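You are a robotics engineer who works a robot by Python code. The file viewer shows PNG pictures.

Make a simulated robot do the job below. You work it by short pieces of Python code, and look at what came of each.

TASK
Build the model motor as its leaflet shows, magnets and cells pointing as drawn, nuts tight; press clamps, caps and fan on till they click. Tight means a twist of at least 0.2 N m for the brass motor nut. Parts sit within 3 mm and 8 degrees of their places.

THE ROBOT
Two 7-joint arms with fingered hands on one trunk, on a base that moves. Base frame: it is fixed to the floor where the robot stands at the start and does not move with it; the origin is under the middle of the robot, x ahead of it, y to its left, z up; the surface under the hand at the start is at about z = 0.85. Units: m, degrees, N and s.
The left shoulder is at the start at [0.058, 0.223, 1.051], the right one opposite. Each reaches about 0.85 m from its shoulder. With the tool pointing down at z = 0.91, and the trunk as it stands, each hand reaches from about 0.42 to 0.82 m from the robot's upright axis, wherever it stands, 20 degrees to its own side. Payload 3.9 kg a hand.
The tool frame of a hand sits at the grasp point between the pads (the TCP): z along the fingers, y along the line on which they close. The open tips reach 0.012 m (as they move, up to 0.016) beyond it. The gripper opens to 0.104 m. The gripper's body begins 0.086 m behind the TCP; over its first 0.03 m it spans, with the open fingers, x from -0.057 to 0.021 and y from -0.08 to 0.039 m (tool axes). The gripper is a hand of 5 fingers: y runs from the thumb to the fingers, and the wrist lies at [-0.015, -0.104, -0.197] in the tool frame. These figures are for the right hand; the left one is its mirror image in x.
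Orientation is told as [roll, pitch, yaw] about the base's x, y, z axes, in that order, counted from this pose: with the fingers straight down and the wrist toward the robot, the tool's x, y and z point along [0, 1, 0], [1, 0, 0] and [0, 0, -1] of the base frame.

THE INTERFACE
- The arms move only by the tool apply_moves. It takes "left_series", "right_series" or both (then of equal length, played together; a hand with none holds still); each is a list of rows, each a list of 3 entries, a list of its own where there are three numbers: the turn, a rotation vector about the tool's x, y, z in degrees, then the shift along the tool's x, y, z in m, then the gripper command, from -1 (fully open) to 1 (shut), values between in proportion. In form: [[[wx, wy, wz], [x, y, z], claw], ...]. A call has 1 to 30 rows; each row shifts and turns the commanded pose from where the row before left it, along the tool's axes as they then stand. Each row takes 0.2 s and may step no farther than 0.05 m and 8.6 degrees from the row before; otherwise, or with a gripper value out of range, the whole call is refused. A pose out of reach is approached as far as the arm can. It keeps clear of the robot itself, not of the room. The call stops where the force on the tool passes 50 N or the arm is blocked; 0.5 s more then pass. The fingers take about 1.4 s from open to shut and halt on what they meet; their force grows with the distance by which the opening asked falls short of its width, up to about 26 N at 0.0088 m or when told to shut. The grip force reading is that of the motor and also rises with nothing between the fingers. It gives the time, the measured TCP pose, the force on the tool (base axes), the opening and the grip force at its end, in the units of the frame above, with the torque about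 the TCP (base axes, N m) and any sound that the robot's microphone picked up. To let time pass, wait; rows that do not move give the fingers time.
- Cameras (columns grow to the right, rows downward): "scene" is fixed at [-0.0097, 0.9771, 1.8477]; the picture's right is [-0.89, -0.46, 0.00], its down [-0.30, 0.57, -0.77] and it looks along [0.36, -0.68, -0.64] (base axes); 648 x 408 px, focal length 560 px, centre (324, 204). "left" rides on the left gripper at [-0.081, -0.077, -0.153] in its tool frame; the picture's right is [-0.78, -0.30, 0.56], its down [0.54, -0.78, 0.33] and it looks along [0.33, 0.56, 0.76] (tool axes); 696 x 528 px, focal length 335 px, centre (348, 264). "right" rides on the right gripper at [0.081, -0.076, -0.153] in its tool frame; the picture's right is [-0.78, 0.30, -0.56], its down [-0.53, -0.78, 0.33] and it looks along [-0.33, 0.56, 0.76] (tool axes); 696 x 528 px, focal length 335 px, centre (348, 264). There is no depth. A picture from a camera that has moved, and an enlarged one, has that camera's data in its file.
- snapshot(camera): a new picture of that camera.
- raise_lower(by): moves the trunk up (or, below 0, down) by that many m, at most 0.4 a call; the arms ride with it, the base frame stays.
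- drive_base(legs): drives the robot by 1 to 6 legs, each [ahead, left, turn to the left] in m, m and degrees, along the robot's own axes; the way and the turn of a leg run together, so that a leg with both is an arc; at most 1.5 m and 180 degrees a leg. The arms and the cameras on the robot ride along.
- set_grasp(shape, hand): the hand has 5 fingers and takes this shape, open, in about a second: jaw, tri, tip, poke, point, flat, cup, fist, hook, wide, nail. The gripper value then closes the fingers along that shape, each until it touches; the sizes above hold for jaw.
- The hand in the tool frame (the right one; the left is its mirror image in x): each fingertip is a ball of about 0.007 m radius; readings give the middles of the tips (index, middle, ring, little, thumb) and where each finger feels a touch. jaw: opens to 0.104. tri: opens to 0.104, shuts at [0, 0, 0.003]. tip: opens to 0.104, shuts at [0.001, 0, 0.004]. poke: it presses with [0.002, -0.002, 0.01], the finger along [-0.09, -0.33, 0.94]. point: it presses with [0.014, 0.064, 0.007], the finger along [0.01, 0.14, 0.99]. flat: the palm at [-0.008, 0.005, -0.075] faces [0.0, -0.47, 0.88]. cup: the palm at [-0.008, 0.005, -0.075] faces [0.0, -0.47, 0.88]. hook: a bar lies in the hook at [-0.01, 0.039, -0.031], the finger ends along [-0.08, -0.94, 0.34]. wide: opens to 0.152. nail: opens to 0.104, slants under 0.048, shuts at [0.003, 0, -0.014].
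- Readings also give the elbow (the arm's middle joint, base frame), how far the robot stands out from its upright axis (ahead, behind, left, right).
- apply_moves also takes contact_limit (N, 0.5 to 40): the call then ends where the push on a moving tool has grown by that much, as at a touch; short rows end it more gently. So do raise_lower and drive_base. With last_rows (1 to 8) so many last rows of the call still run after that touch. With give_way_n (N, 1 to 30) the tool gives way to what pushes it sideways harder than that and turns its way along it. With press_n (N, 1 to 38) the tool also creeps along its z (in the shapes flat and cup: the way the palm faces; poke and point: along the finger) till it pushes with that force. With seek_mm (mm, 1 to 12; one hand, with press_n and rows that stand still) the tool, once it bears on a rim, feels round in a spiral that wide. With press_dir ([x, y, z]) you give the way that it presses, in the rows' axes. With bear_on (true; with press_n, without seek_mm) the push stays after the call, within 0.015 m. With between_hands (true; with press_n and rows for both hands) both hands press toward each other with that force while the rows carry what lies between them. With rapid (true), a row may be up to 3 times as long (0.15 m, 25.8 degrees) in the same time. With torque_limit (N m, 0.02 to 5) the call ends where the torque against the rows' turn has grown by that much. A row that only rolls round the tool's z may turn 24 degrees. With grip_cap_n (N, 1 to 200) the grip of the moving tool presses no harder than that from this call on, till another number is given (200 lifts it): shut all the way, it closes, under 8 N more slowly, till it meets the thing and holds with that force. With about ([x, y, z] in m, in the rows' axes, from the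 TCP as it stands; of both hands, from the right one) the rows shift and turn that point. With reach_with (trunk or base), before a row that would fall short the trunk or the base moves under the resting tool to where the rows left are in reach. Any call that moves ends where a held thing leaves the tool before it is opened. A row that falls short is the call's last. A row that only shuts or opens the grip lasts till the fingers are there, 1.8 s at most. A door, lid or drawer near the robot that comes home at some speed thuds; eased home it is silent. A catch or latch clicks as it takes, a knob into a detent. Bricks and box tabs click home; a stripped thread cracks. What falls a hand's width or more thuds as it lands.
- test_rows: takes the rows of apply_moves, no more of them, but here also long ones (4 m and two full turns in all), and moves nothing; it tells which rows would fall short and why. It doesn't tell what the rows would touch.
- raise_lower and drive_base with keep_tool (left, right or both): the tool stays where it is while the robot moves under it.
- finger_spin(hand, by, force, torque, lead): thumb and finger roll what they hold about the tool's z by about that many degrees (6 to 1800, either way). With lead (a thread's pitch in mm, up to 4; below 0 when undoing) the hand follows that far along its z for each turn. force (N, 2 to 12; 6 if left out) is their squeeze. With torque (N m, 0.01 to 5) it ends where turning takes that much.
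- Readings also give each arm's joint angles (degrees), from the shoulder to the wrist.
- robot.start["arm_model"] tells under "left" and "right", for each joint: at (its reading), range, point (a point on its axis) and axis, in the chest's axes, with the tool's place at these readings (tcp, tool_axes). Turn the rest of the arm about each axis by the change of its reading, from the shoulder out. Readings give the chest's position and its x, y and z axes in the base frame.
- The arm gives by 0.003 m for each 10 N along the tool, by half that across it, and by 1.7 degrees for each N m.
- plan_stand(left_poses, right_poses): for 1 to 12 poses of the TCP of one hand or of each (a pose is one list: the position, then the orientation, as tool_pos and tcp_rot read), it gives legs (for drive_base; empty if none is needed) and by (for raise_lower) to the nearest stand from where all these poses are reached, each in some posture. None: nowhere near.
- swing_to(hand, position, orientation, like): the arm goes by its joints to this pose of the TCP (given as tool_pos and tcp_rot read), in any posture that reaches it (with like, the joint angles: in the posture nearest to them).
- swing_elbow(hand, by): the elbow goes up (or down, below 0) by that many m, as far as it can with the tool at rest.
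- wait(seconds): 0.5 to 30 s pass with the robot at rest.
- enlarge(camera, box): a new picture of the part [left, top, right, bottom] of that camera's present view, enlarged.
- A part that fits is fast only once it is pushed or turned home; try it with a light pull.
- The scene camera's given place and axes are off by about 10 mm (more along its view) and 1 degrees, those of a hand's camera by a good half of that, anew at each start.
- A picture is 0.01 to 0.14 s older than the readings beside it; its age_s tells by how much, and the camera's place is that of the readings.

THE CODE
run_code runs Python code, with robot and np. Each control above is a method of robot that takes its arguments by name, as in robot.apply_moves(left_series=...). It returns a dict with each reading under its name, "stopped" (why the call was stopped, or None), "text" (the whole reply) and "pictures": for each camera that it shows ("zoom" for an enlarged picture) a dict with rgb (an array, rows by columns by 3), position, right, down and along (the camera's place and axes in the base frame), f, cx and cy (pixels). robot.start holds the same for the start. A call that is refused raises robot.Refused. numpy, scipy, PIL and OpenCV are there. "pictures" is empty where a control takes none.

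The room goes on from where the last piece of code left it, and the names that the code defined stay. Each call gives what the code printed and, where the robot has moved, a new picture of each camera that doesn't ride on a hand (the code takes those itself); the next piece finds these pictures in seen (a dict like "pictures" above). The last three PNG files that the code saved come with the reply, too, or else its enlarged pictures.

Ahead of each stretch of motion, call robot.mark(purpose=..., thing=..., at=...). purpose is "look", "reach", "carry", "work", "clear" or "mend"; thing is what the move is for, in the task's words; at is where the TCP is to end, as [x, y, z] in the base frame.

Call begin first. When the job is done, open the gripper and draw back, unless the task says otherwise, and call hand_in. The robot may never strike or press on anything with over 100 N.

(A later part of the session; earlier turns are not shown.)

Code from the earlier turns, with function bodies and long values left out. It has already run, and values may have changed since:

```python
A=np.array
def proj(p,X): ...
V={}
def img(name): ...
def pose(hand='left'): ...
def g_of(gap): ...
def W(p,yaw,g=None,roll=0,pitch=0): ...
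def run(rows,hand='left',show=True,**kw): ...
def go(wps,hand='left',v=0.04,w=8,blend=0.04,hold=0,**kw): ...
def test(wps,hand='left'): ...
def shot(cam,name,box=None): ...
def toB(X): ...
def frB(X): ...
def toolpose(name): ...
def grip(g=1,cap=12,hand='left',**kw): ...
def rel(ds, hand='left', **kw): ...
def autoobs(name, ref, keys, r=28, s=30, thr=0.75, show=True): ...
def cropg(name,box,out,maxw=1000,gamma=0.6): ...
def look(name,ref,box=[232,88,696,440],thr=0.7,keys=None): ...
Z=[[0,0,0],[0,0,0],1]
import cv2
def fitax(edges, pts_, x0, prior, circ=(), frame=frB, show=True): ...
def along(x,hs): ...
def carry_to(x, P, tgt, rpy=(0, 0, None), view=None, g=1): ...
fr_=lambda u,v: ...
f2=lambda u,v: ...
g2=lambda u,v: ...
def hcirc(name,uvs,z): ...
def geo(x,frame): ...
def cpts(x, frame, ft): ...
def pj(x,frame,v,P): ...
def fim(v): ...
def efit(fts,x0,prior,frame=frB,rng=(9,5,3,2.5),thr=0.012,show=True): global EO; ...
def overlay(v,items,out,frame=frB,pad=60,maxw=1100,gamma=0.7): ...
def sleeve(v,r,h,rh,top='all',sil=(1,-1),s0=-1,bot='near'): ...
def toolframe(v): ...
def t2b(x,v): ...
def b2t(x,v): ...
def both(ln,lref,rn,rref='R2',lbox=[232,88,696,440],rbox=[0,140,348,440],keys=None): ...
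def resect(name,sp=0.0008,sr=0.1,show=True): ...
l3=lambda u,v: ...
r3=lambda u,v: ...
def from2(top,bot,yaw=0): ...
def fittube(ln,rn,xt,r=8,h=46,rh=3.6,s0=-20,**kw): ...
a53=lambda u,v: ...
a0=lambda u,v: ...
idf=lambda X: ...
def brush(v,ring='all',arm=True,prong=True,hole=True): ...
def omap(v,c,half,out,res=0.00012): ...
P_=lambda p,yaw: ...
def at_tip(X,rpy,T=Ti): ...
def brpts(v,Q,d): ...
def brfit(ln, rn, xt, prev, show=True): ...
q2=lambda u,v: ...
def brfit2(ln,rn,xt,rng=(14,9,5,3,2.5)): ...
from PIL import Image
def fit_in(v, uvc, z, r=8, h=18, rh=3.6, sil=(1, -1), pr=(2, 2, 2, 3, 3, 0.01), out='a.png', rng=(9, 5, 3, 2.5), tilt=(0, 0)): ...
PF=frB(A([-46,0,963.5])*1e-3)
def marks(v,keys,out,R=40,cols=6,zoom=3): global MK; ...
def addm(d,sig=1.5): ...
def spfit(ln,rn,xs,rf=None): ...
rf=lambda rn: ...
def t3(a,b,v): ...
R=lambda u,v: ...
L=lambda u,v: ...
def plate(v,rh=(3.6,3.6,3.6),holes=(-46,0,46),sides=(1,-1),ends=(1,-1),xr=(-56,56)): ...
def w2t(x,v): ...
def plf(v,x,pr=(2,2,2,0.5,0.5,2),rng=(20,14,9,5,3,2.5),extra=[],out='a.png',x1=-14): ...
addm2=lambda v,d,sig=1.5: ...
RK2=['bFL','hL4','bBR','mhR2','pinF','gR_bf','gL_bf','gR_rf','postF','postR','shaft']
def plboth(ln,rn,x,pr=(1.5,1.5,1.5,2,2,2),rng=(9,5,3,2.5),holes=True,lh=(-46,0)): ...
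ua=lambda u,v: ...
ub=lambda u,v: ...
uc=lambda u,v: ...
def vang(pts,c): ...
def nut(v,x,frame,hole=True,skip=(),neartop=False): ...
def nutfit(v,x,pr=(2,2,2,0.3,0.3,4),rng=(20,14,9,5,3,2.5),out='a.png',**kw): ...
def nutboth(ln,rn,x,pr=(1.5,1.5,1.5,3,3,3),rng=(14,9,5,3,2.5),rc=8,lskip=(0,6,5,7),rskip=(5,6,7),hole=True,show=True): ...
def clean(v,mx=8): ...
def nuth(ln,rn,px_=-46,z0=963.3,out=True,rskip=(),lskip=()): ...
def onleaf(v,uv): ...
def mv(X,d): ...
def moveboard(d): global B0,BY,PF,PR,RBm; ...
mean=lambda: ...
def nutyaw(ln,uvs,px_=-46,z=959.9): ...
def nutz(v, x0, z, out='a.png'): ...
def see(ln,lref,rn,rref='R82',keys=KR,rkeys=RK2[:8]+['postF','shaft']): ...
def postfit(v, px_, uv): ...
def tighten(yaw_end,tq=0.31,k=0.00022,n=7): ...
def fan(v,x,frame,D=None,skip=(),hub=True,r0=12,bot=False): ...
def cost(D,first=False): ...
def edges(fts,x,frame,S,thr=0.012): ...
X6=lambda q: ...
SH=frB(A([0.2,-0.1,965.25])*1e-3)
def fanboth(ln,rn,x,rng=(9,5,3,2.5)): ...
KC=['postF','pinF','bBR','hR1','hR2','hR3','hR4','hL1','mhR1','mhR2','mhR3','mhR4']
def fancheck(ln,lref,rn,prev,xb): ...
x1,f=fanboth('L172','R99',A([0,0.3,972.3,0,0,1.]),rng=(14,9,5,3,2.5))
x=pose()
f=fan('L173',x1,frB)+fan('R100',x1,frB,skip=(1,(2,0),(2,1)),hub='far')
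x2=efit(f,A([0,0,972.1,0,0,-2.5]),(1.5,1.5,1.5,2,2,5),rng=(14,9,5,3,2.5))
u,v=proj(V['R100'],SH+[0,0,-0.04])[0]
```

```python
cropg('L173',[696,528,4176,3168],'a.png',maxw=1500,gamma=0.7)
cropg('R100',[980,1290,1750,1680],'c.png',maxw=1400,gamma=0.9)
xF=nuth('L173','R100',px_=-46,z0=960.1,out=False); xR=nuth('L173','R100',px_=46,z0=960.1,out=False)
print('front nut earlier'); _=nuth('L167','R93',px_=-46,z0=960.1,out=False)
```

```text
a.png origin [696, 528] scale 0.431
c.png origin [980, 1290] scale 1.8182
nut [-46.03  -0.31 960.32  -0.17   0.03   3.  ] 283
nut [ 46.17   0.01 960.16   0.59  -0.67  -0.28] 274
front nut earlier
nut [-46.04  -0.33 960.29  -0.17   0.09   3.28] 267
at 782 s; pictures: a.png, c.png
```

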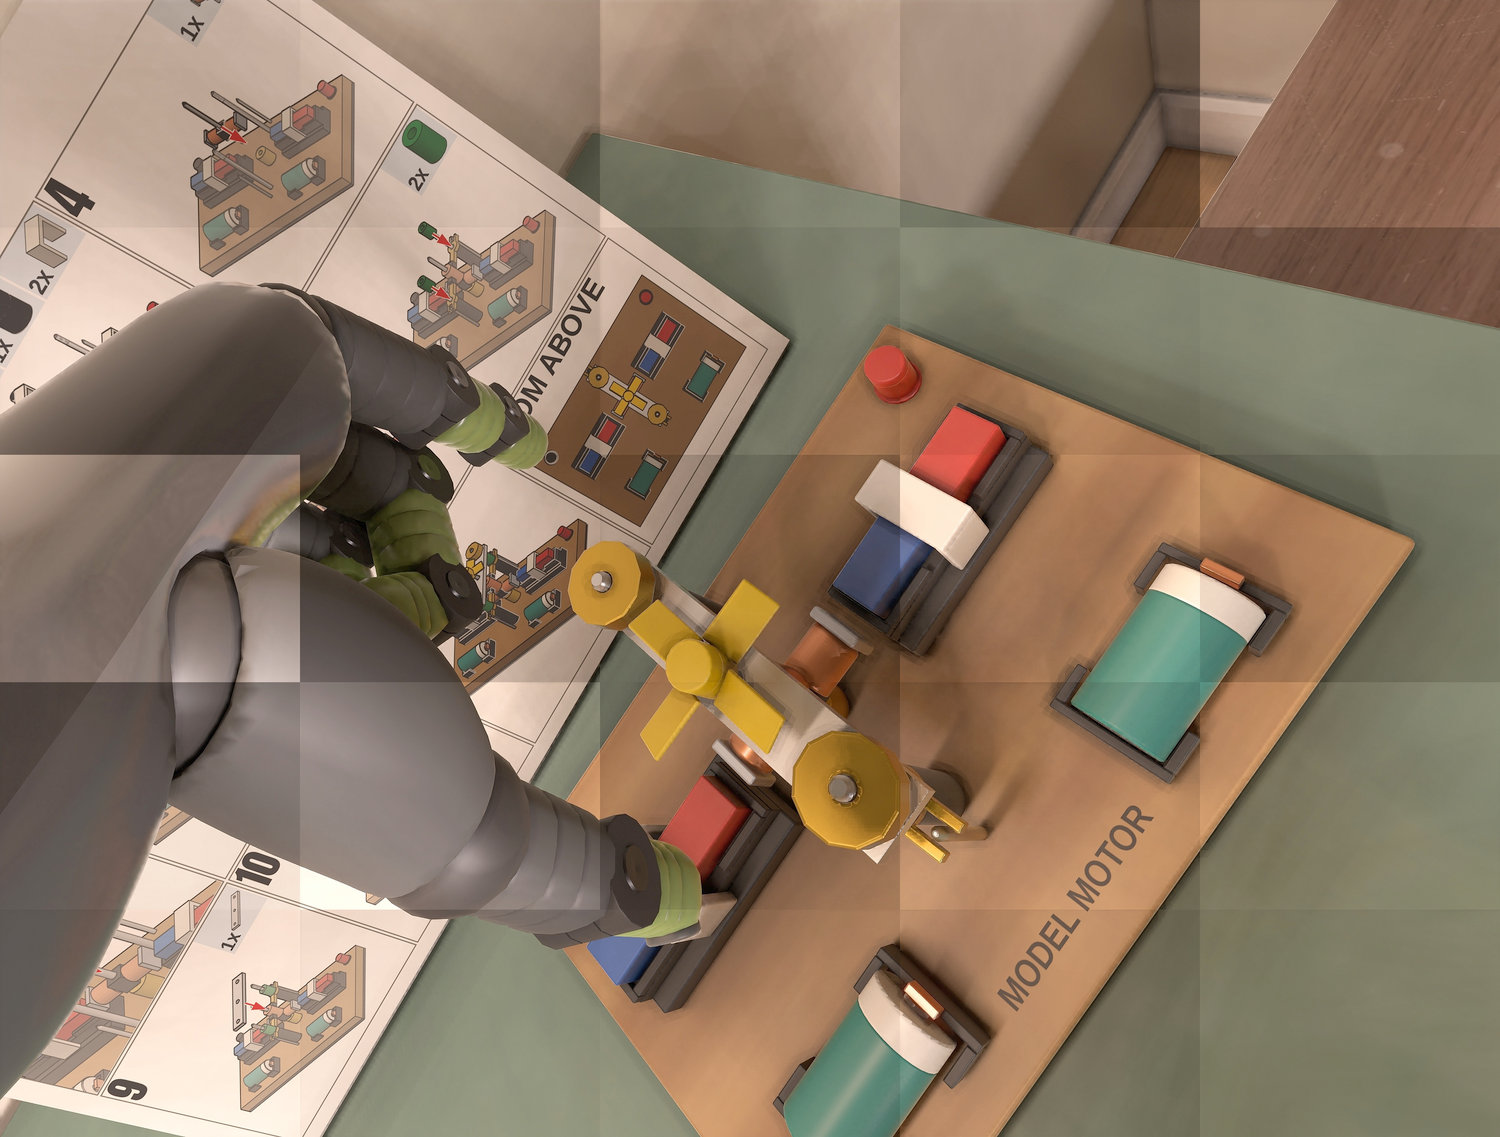

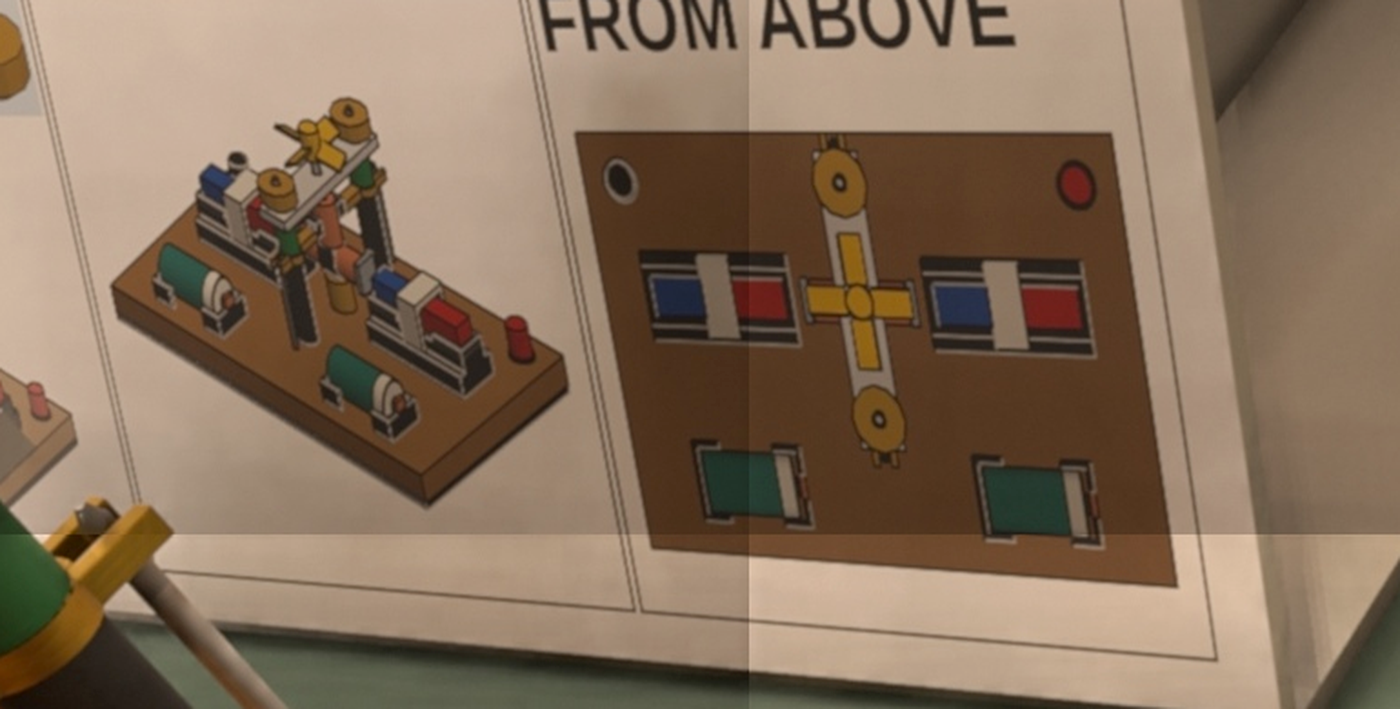

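```python
def pair(views,X,out,r=130,z=3):
    T=[]
    for n in views:
        u,v=np.round(proj(V[n],X)[0]).astype(int); t=img(n)[v-r+30:v+r+30,u-r+20:u+r+20]
        t=cv2.resize((255*(t/255.)**0.7).astype(np.uint8),None,fx=z,fy=z,interpolation=cv2.INTER_CUBIC); cv2.putText(t,n,(5,25),0,0.8,(255,255,255),2); T.append(t)
    Image.fromarray(np.hstack(T)).save(out)
print([n for n in V if n.startswith('R') and n[1:].isdigit() and 76<=int(n[1:])<=88])
pair(['R82','R100'],PF,'a.png')
for ln in ('L162',):
    best=None
    for yw in (-10,0,10):
        x=A([46,0,960.15,0,0,yw],float); f=nut(ln,x,frB,hole=True); x=efit(f,x,(3,3,0.2,0.3,0.3,10),rng=(20,14,9,5,3,2.5),show=False); n=sum(len(o[1]) for o in EO); print(ln,np.round(x,2),n)
for ln in ('L145',):
    for yw in (-10,0,10):
        x=A([-46,0,960.15,0,0,yw],float); f=nut(ln,x,frB,hole=True); x=efit(f,x,(3,3,0.2,0.3,0.3,10),rng=(20,14,9,5,3,2.5),show=False); n=sum(len(o[1]) for o in EO); print(ln,np.round(x,2),n)
```

```text
['R76', 'R77', 'R78', 'R79', 'R80', 'R81', 'R82', 'R83', 'R84', 'R85', 'R86', 'R87', 'R88']
L162 [ 45.78   0.17 960.22   0.04  -0.08  -5.19] 78
L162 [ 45.8    0.07 960.2    0.02  -0.04  -1.24] 73
L162 [ 45.79   0.17 960.2    0.07  -0.06   4.96] 74
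L145 [-45.43  -1.15 960.19  -0.06  -0.07  -7.36] 80
L145 [-45.47  -0.97 960.19  -0.02   0.03   1.78] 74
L145 [-45.49  -0.99 960.21  -0.04  -0.01   1.92] 80
at 782 s; pictures: a.png
```

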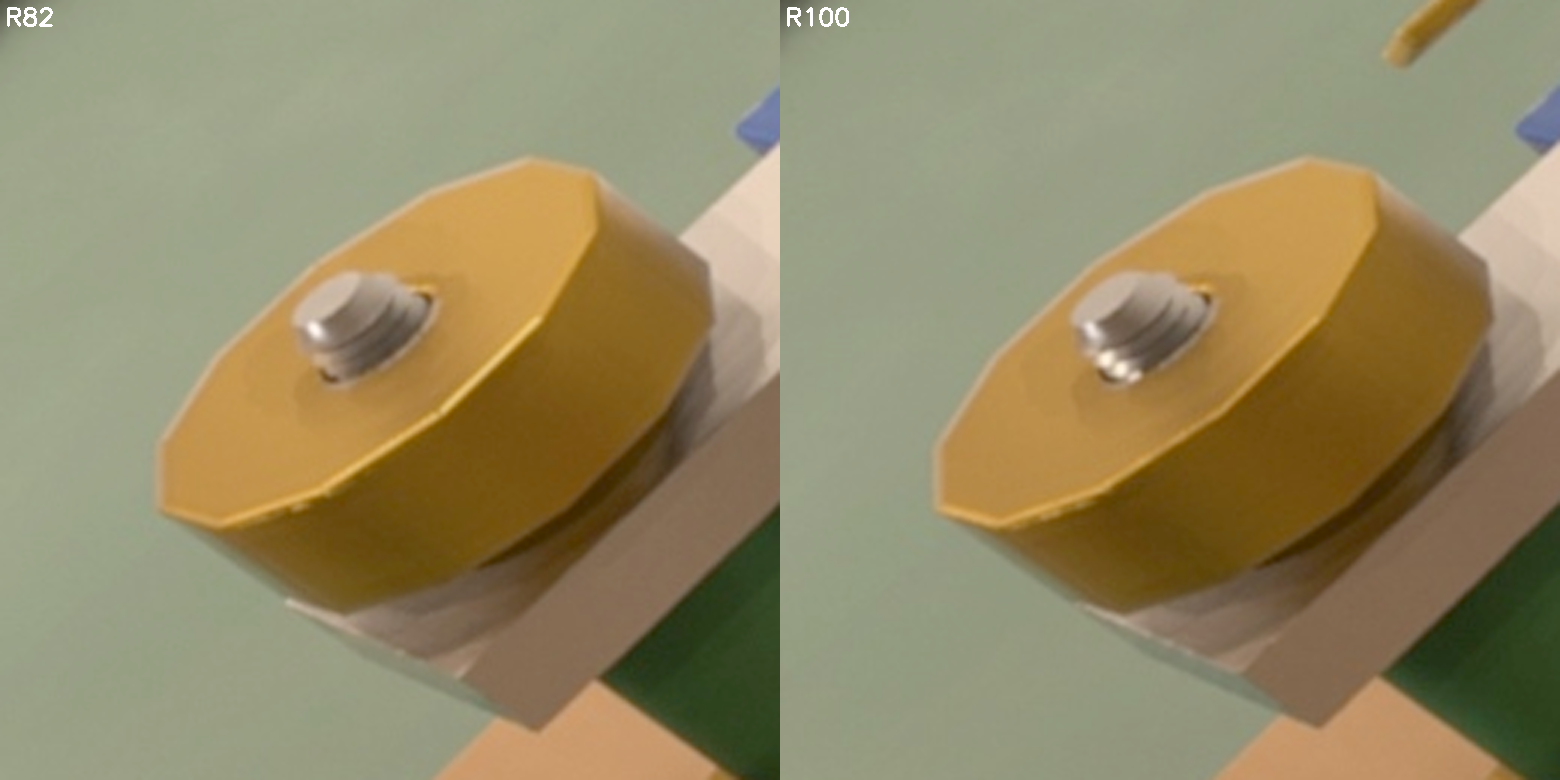

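```python
for n in ('L160','L162'):
    p,R=toolpose(n); t=V[n]['tips']
    print(n,'tool',np.round(toB(p)*1e3,1),[np.round(toB(p+R@t[i])*1e3,1).tolist() for i in (0,1,4)])
x=A([45.8,0.1,960.2,0,0,-0.3]); overlay('L162',[(x,nut('L162',x,frB,hole=True,neartop=True))],'a.png',maxw=900,pad=150)
```

```text
L160 tool [ 46.1  -0.5 960.5] [[37.0, -14.8, 956.3], [54.6, -16.5, 957.2], [48.4, 16.9, 958.0]]
L162 tool [ 41.7  -0.2 959. ] [[35.5, -12.3, 956.0], [53.8, -14.9, 956.0], [38.4, 15.8, 956.2]]
a.png origin [1711, 1713] scale 1.5025
at 782 s; pictures: a.png
```

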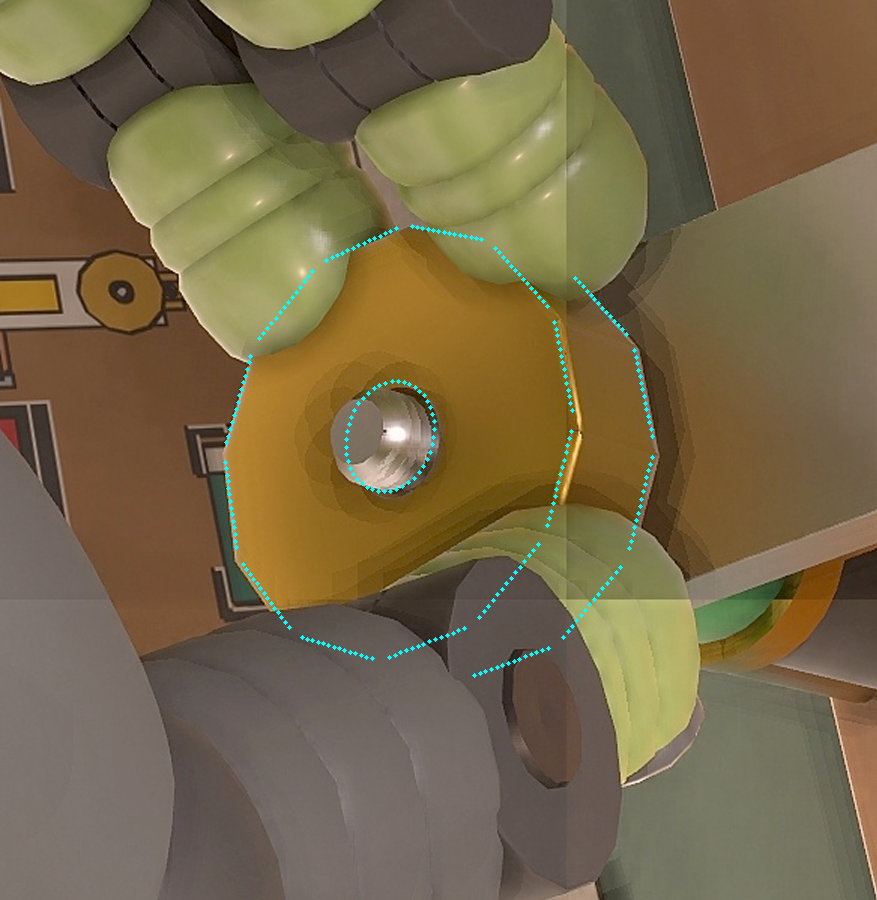

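```python
tg=[0.44,-0.16,1.08]
robot.mark(purpose='clear',thing='model motor',at=tg)
path=[W([0.51,-0.315,1.065],-36,-1),W(tg,-25,-1)]
test(path)
r=go(path,v=0.03,w=6,blend=0.03,hold=1)
shot('right','R101',[0,140,348,440]); autoobs('R101','R93',RK2[:8]+['postF'],r=40,s=45,thr=0.7,show=False); resect('R101',show=False)
f=fan('R101',x2,frB,skip=(1,(2,0),(2,1)),hub='far'); print(efit(f,x2,(0.5,0.5,1,1,1,5),rng=(9,5,3,2.5)))
u,v=proj(V['R101'],SH+[0,0,-0.04])[0]; cropg('R101',[u-600,v-480,u+850,v+750],'b.png',maxw=1300,gamma=0.75)
z=robot.enlarge(camera='scene',box=[110,20,470,400])['pictures']['zoom']; Image.fromarray(z['rgb']).save('a.png')
```

```text
every row is in reach
left fingertips at the last pose, as now bent (base frame): [[0.487, -0.181, 1.076], [0.44, -0.149, 1.126], [0.444, -0.133, 1.134], [0.448, -0.123, 1.141], [0.392, -0.137, 1.076]]
t=784.1 stop=None pos=[0.4392, -0.1591, 1.0798] rot=[0.2, -0.2, -25.0] F=[-0.8, -0.1, -0.8] T=[0.0, 0.02, -0.04] gap=0.0998 grip=0.0 q=[117.0, 41.1, -66.3, 113.1, 85.6, -95.6, 54.0]
   > left joints allow a turn about the tool's z of: [140.0, -150.0]
efit [ -0.05  -0.57 972.49   0.1   -0.01  -2.1 ] sd [0.16 0.47 0.21 0.29 0.22 0.34] [(9, 0.4), (12, 0.1), (10, 0.1), (10, 0.1), (10, 0.4), (14, 0.1), (11, 0.1), (7, 1.1)]
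[ -0.05    -0.5703 972.4876   0.0963  -0.0123  -2.1037]
b.png origin [213, 1305] scale 0.8966
at 784 s; pictures: scene, b.png, a.png
```

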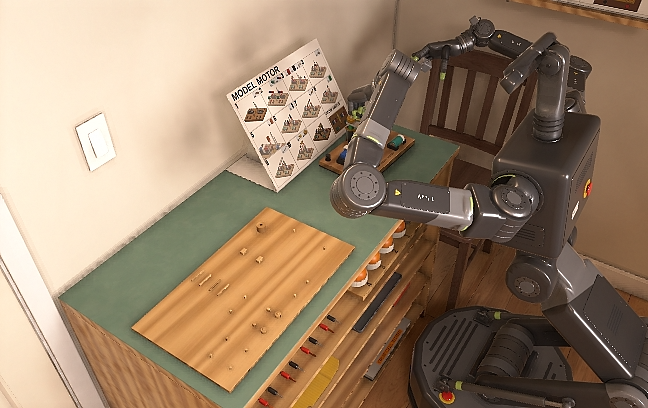

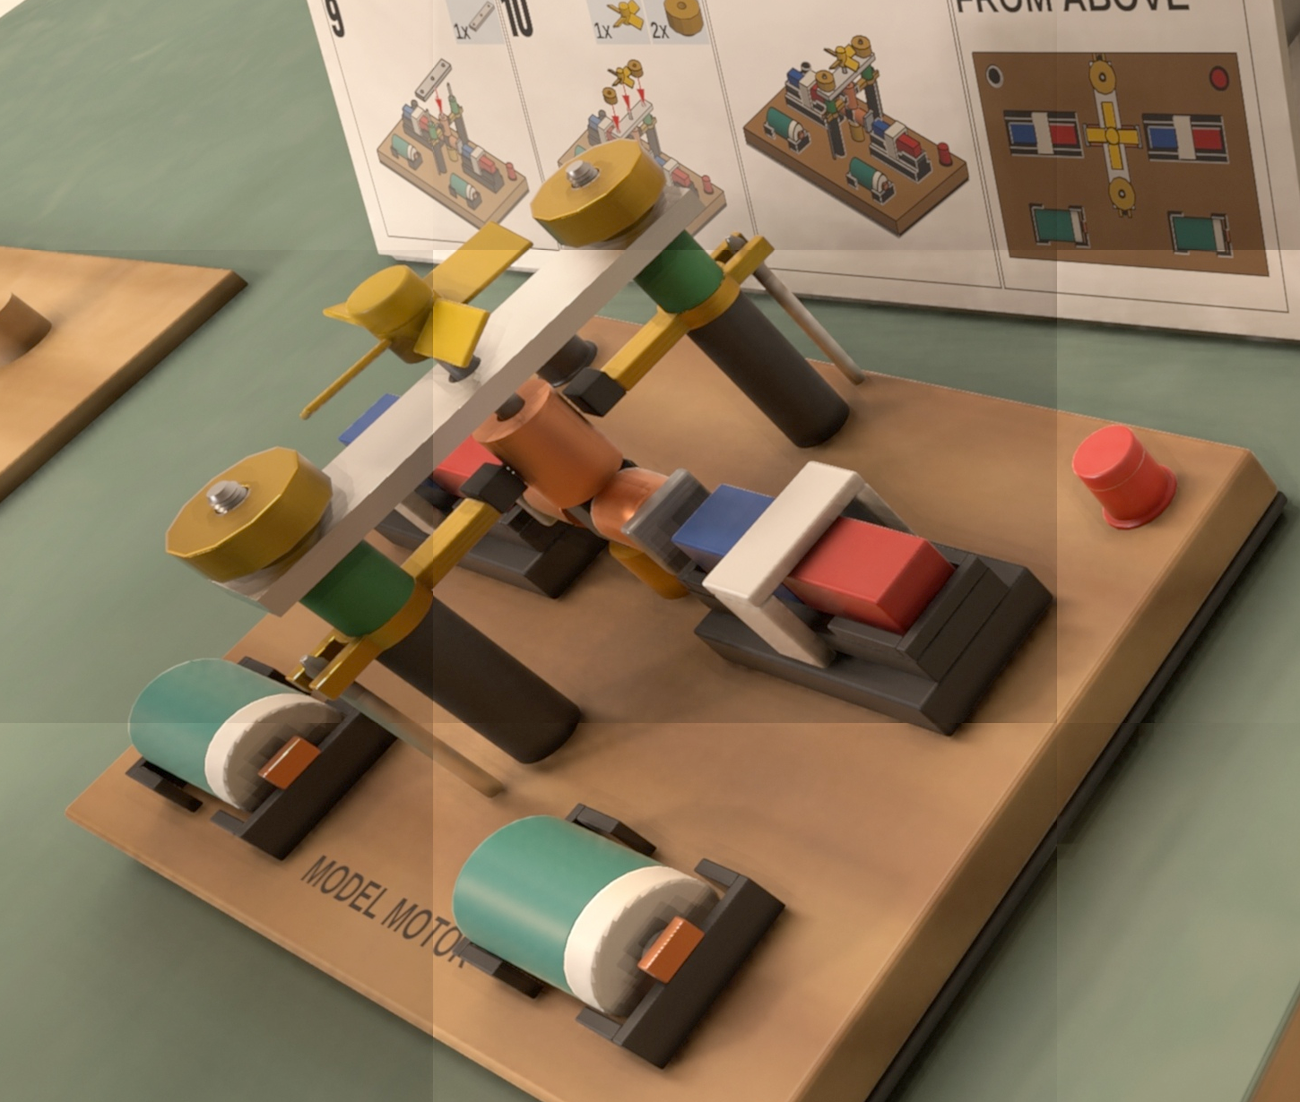

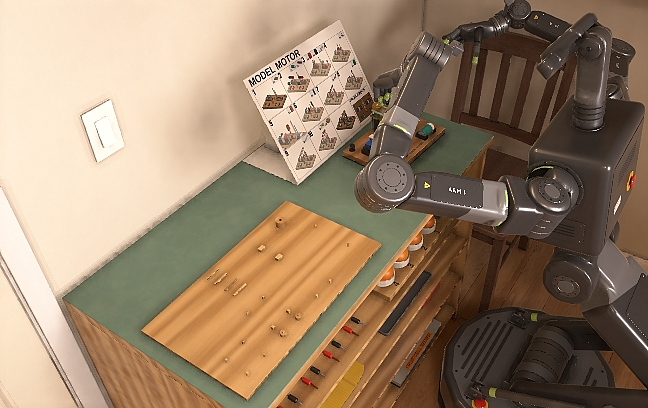

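Request:
hand_in()

```text
Handed in.
```

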